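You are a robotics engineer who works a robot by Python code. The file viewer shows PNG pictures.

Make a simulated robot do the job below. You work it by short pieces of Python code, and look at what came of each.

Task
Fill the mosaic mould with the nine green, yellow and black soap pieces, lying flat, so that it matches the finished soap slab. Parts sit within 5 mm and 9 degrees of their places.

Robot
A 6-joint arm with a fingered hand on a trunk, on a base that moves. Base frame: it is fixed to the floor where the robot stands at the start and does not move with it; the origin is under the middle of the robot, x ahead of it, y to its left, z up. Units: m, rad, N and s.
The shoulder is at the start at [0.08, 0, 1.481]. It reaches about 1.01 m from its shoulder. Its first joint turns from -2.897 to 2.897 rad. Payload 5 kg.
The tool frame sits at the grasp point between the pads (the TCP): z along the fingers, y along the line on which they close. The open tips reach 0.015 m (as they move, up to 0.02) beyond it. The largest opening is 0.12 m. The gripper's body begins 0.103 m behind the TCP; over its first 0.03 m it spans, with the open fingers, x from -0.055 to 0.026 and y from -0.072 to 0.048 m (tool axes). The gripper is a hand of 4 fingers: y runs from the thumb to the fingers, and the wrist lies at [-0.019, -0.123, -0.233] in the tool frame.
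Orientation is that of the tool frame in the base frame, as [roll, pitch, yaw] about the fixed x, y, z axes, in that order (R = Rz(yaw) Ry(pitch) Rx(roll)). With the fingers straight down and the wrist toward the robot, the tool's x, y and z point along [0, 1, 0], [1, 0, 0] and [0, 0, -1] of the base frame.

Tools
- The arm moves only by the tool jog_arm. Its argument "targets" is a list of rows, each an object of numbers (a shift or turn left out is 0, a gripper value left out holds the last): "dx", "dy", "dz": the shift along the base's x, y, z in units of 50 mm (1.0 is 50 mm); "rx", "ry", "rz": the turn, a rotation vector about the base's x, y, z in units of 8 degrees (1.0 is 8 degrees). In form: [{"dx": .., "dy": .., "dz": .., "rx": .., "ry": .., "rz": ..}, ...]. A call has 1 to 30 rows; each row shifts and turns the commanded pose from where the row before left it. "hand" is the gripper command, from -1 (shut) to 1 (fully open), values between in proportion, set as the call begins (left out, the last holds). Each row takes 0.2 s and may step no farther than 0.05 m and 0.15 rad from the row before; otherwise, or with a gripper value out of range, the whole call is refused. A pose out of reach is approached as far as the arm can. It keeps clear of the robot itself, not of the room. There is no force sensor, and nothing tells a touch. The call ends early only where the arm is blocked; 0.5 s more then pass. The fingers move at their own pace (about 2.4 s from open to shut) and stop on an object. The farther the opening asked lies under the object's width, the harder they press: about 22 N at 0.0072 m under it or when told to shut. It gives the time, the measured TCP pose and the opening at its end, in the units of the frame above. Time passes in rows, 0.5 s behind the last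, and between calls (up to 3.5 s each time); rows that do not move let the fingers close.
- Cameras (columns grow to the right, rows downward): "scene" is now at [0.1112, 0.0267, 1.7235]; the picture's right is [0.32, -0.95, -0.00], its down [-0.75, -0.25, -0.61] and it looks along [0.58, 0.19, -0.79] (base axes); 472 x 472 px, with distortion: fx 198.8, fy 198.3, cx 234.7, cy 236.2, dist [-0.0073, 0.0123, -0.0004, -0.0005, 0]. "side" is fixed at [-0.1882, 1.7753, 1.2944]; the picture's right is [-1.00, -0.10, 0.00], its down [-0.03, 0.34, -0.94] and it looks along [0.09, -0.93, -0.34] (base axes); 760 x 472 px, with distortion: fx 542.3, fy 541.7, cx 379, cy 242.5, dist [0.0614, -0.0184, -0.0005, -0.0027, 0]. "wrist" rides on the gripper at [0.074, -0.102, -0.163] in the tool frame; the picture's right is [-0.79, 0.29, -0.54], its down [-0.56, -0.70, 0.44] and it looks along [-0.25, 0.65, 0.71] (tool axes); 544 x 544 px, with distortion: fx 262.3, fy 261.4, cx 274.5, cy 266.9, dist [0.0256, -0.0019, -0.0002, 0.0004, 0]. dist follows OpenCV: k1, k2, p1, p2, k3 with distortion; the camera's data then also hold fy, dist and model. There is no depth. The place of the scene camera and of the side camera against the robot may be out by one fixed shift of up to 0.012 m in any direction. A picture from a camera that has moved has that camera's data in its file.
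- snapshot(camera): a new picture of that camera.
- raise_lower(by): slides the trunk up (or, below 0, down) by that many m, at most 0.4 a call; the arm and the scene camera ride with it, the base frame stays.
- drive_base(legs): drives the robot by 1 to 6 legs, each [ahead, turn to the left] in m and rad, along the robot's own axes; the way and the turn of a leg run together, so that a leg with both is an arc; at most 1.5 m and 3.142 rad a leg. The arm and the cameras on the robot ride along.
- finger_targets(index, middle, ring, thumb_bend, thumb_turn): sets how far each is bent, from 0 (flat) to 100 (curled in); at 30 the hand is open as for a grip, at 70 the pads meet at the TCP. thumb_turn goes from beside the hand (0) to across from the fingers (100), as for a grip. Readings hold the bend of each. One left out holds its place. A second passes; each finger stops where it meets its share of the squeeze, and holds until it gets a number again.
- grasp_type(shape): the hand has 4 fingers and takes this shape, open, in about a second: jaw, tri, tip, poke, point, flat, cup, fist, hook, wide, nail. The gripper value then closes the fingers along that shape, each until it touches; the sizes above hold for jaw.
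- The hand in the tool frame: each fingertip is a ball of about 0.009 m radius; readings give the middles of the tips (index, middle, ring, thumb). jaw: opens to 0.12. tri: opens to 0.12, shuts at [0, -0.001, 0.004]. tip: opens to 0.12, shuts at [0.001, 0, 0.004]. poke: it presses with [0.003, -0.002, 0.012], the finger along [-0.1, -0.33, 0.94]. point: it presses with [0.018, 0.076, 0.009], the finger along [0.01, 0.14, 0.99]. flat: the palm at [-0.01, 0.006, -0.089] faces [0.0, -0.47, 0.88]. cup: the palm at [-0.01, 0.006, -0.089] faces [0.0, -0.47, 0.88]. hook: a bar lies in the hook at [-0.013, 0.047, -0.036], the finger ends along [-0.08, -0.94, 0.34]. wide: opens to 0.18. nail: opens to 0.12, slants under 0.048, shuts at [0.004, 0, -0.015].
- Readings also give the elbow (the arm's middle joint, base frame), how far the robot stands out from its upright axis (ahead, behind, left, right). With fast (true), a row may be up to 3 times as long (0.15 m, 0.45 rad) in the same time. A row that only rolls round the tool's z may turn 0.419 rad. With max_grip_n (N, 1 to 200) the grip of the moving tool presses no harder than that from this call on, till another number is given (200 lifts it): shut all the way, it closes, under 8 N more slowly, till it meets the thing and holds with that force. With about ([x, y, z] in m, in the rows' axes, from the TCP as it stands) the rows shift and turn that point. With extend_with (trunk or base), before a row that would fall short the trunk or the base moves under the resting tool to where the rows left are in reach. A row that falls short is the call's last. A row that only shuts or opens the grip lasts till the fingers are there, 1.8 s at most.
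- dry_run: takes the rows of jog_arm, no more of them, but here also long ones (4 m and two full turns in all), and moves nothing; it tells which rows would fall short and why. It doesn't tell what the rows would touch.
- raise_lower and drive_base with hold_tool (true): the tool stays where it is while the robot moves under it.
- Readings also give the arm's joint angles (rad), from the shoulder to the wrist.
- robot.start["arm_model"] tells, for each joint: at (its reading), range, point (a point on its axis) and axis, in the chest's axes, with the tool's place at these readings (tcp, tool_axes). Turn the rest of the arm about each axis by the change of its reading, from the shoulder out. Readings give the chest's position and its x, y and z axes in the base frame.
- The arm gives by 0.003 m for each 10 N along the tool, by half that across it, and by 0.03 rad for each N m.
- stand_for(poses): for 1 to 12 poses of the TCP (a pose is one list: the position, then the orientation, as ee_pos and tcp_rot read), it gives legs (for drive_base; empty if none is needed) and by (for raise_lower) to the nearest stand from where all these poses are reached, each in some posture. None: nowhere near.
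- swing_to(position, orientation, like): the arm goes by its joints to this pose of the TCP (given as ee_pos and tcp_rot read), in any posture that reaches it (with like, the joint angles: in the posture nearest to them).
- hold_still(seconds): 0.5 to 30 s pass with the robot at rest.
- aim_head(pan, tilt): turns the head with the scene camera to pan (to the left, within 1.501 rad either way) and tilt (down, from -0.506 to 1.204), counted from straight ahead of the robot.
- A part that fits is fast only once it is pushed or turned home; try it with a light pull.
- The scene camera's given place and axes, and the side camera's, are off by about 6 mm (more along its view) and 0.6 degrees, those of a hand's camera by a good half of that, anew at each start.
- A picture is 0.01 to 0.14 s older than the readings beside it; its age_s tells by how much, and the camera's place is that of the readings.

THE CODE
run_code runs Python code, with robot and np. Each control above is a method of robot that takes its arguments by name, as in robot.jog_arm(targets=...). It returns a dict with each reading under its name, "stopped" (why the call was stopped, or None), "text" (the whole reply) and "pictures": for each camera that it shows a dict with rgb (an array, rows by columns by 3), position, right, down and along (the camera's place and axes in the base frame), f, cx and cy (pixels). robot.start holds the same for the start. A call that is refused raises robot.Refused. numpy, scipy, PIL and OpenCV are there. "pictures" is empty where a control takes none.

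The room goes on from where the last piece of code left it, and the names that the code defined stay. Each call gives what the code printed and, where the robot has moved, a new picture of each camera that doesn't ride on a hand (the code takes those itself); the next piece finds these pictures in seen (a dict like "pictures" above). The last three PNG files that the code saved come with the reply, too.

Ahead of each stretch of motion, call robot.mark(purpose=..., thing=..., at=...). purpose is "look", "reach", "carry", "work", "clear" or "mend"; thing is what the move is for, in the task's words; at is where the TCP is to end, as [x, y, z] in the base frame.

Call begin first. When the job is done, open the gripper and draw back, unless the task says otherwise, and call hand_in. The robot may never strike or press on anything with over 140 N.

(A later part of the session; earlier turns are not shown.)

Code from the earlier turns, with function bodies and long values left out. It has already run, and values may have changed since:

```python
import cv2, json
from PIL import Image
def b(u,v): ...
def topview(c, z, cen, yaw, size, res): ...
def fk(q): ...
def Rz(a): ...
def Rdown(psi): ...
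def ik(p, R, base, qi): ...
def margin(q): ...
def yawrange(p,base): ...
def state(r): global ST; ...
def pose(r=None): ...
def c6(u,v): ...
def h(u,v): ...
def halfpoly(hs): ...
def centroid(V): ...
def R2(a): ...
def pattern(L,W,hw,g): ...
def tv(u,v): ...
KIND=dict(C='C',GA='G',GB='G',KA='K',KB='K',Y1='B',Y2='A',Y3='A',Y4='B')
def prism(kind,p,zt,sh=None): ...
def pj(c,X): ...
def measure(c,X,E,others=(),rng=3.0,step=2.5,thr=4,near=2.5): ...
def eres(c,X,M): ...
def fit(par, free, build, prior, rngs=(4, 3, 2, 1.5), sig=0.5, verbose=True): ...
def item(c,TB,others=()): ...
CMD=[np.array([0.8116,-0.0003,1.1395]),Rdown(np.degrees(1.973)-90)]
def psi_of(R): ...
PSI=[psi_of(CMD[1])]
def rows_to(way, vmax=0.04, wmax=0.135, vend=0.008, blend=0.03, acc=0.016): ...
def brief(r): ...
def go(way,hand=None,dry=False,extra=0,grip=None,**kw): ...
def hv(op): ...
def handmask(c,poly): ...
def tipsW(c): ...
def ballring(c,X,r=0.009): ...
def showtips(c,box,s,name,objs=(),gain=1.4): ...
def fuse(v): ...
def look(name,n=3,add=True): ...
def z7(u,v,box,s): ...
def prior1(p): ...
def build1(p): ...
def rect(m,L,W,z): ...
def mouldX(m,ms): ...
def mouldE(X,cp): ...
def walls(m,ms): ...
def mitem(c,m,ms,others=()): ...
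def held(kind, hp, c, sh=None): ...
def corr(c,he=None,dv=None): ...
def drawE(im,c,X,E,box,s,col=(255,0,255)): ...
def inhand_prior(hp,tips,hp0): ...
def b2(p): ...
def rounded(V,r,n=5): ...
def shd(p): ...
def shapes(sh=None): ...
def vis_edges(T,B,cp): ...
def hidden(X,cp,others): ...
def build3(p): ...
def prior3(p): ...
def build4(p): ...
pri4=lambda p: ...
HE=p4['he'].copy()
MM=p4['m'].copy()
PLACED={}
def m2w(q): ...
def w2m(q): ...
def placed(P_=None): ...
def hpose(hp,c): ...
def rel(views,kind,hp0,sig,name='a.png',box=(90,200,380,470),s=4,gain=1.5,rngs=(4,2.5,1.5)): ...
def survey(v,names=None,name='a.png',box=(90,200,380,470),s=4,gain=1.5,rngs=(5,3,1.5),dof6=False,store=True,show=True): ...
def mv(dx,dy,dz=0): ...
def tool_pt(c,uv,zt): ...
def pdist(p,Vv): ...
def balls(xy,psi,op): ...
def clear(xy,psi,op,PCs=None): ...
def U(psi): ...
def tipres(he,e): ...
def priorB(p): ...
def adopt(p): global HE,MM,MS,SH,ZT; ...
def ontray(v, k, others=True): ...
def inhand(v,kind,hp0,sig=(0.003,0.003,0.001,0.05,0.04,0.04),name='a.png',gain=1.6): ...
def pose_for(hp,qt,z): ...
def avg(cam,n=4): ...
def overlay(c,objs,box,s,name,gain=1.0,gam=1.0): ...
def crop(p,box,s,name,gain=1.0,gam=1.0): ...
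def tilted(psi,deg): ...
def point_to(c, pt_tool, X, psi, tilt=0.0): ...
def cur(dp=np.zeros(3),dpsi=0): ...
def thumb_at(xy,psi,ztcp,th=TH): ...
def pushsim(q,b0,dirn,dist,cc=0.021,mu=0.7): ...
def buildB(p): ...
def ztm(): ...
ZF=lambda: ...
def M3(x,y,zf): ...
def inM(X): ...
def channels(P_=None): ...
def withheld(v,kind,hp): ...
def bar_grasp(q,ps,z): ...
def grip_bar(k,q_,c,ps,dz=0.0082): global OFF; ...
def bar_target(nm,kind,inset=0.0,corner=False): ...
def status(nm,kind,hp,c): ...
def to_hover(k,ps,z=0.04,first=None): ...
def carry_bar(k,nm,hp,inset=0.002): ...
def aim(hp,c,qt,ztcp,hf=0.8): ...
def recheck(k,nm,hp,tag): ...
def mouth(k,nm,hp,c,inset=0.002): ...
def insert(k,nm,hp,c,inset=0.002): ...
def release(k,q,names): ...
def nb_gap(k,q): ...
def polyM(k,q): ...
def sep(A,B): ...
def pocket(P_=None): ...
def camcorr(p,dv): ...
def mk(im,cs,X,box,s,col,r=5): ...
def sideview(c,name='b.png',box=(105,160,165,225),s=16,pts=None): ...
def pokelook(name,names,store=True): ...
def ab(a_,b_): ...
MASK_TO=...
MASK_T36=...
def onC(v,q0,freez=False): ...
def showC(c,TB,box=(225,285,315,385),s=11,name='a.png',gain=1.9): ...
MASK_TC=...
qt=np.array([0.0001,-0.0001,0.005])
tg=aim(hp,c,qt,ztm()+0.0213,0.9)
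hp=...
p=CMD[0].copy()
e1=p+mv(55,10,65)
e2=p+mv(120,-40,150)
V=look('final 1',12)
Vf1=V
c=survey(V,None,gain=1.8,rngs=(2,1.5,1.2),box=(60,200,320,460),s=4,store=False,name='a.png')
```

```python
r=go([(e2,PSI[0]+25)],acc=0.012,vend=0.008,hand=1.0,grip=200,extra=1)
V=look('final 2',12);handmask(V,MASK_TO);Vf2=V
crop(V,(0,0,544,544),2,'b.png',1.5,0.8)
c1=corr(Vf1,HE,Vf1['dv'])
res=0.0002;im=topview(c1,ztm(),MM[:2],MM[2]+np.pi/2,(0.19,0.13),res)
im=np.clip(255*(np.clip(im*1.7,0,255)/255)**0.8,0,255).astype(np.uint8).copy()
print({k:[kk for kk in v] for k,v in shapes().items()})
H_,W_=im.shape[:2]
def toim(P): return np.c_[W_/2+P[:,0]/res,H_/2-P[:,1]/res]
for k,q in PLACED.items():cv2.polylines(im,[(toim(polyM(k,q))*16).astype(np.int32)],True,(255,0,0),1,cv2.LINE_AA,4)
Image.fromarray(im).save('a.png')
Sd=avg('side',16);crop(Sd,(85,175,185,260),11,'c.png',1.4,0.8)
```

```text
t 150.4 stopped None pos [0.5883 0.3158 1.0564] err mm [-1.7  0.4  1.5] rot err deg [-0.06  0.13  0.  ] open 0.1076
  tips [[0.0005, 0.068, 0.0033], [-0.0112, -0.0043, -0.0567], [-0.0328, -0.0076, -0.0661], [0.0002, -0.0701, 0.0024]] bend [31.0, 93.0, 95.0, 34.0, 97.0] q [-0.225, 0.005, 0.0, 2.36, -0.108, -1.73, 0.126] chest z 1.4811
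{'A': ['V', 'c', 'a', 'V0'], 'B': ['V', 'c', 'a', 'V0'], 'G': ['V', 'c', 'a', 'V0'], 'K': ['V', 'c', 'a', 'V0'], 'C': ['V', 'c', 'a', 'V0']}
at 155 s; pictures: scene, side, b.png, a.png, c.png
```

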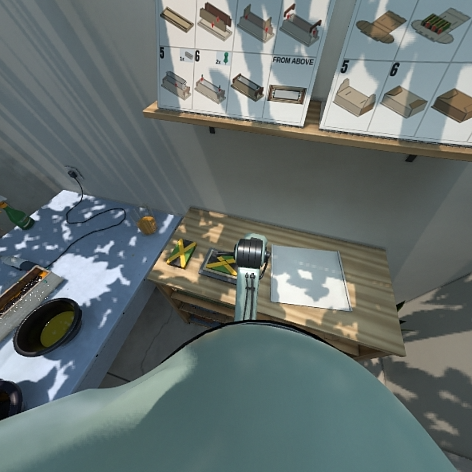

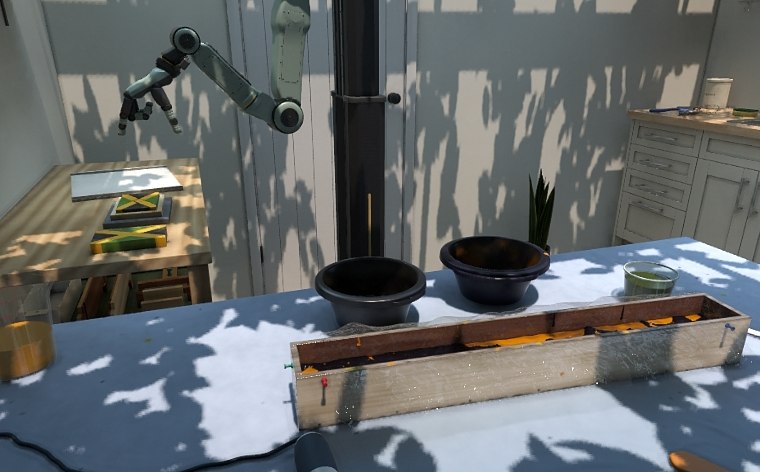

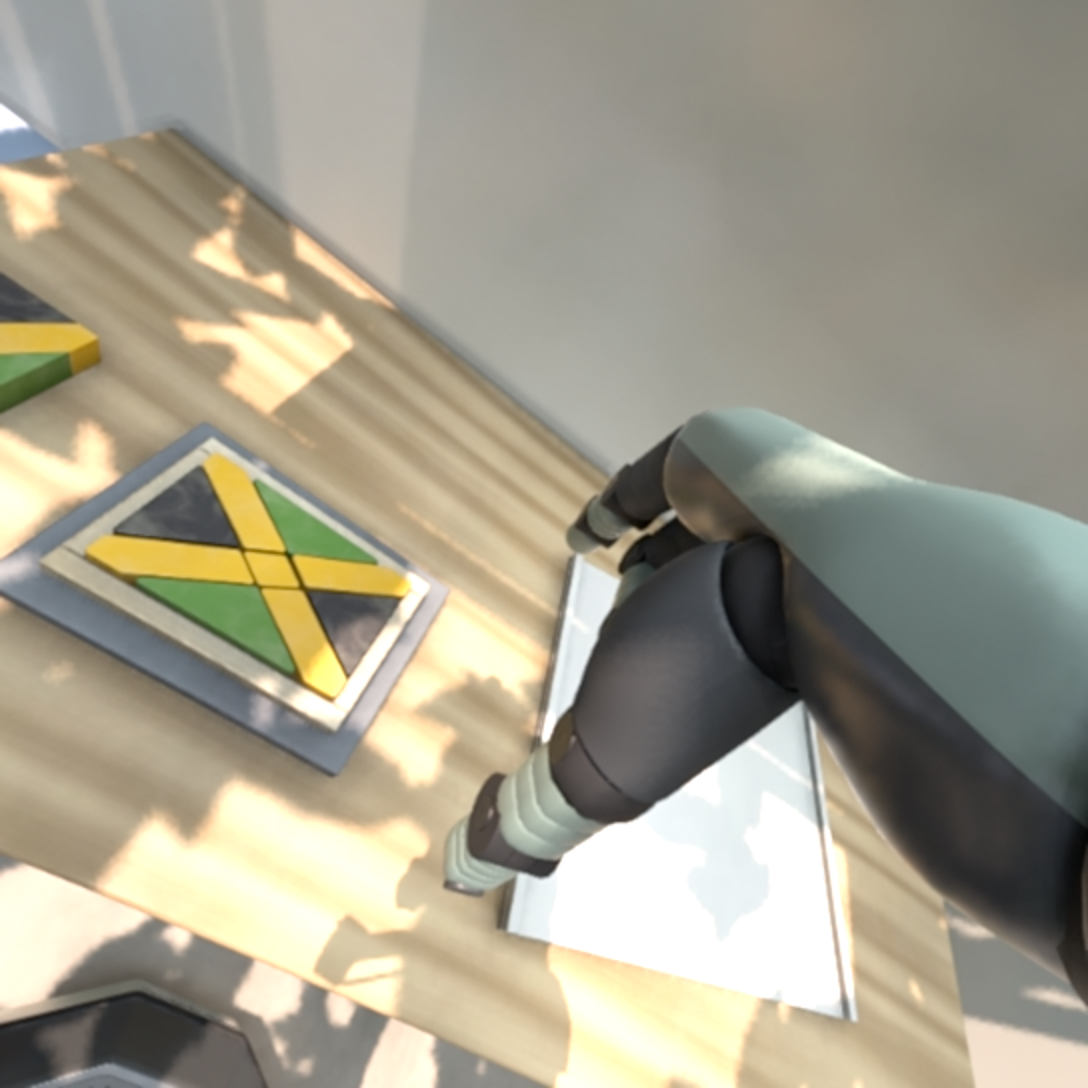

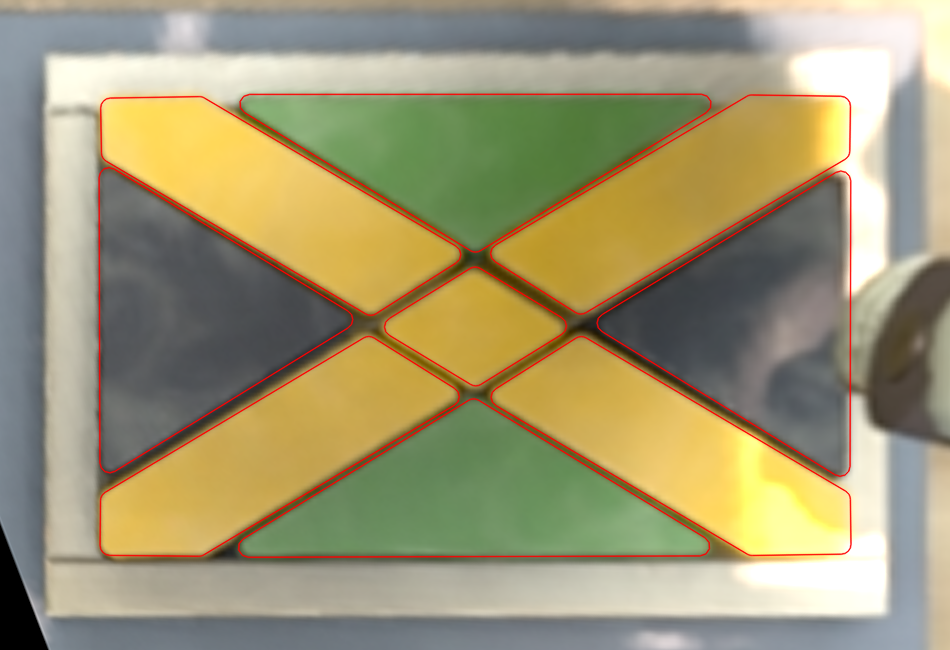

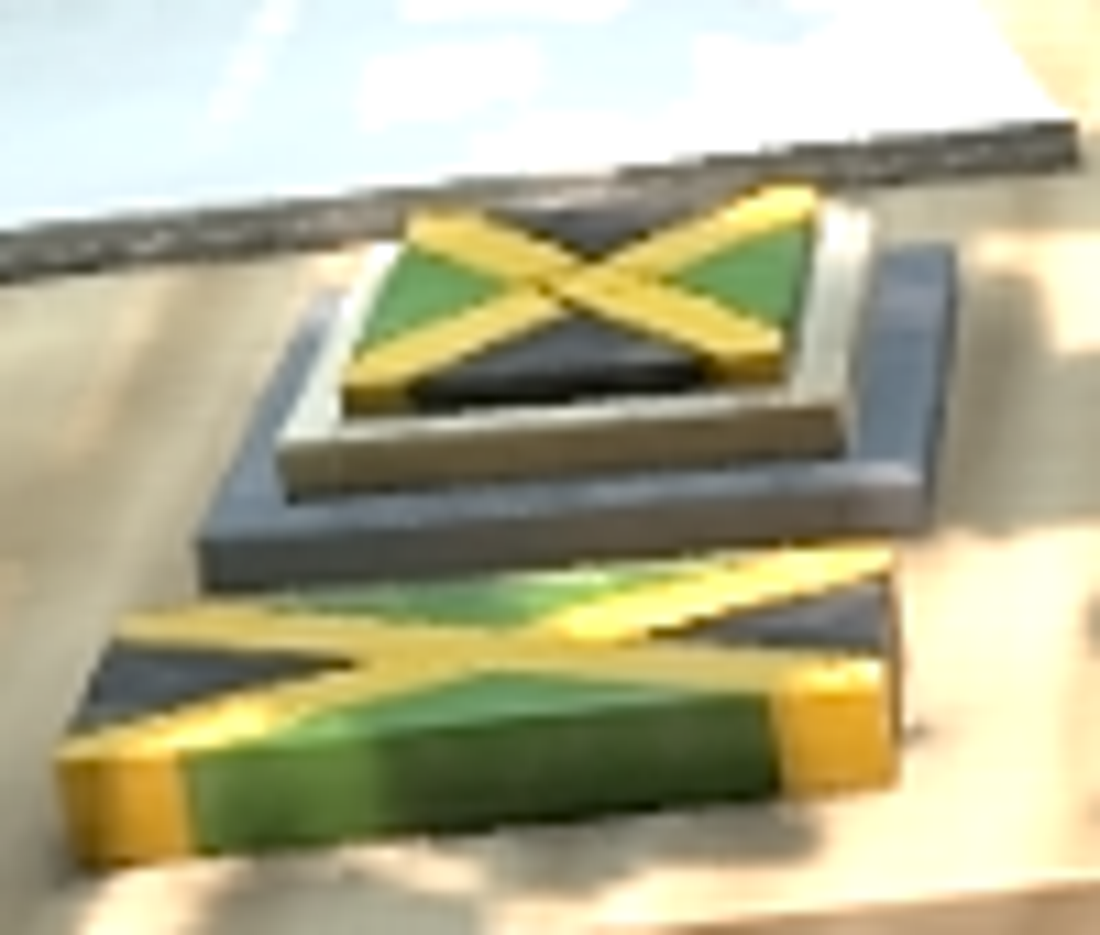

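```python
for k,q in PLACED.items():
    s_=shapes()[KIND[k]];best=None
    for rot in(0,np.pi):
        ce=R2(rot)@s_['c'];e=np.linalg.norm(q[:2]-ce)*1000;da=np.degrees((q[2]-s_['a']-rot+np.pi)%(2*np.pi)-np.pi)
        if best is None or e+abs(da)<best[0]+abs(best[1]):best=(e,da)
    print(k,'off by %.1f mm, %.1f deg'%best)
c=survey(Vf2,['C'],dof6=True,rngs=(2,1.5,1.2),show=False)
c2=corr(Vf2,HE,Vf2['dv']);im=topview(c2,ztm(),MM[:2],MM[2]+np.pi/2,(0.19,0.13),res)
im=np.clip(255*(np.clip(im*1.5,0,255)/255)**0.8,0,255).astype(np.uint8).copy()
for k,q in PLACED.items():cv2.polylines(im,[(toim(polyM(k,q))*16).astype(np.int32)],True,(255,0,0),1,cv2.LINE_AA,4)
Image.fromarray(im).save('a.png')
```

```text
GB off by 1.0 mm, 0.0 deg
KB off by 1.5 mm, 0.2 deg
GA off by 1.1 mm, 0.2 deg
KA off by 0.9 mm, -0.1 deg
Y4 off by 1.2 mm, 0.9 deg
Y1 off by 0.9 mm, 0.9 deg
Y3 off by 1.3 mm, -0.6 deg
Y2 off by 1.2 mm, -0.8 deg
C off by 0.2 mm, 0.3 deg
n 825 median px 0.166 cost 48.5
C [-0.57  0.25] -0.01 ('dz', np.float64(-1.8), 'tilt', array([-2.5, -0.7])) sd [0.95 2.38] 3.33
at 155 s; pictures: a.png
```

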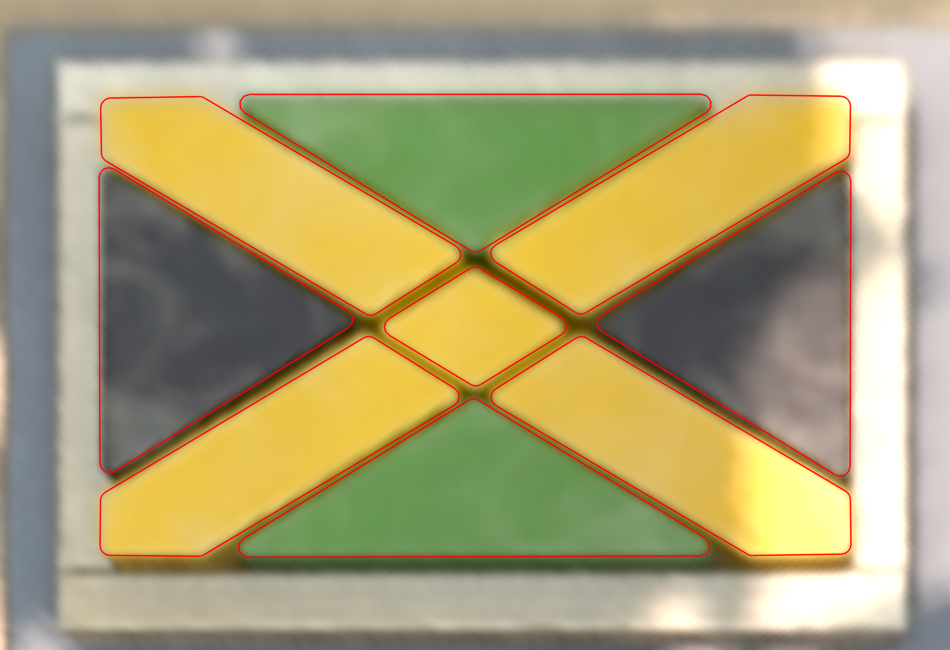

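Request:
hand_in()

```text
Handed in.
```

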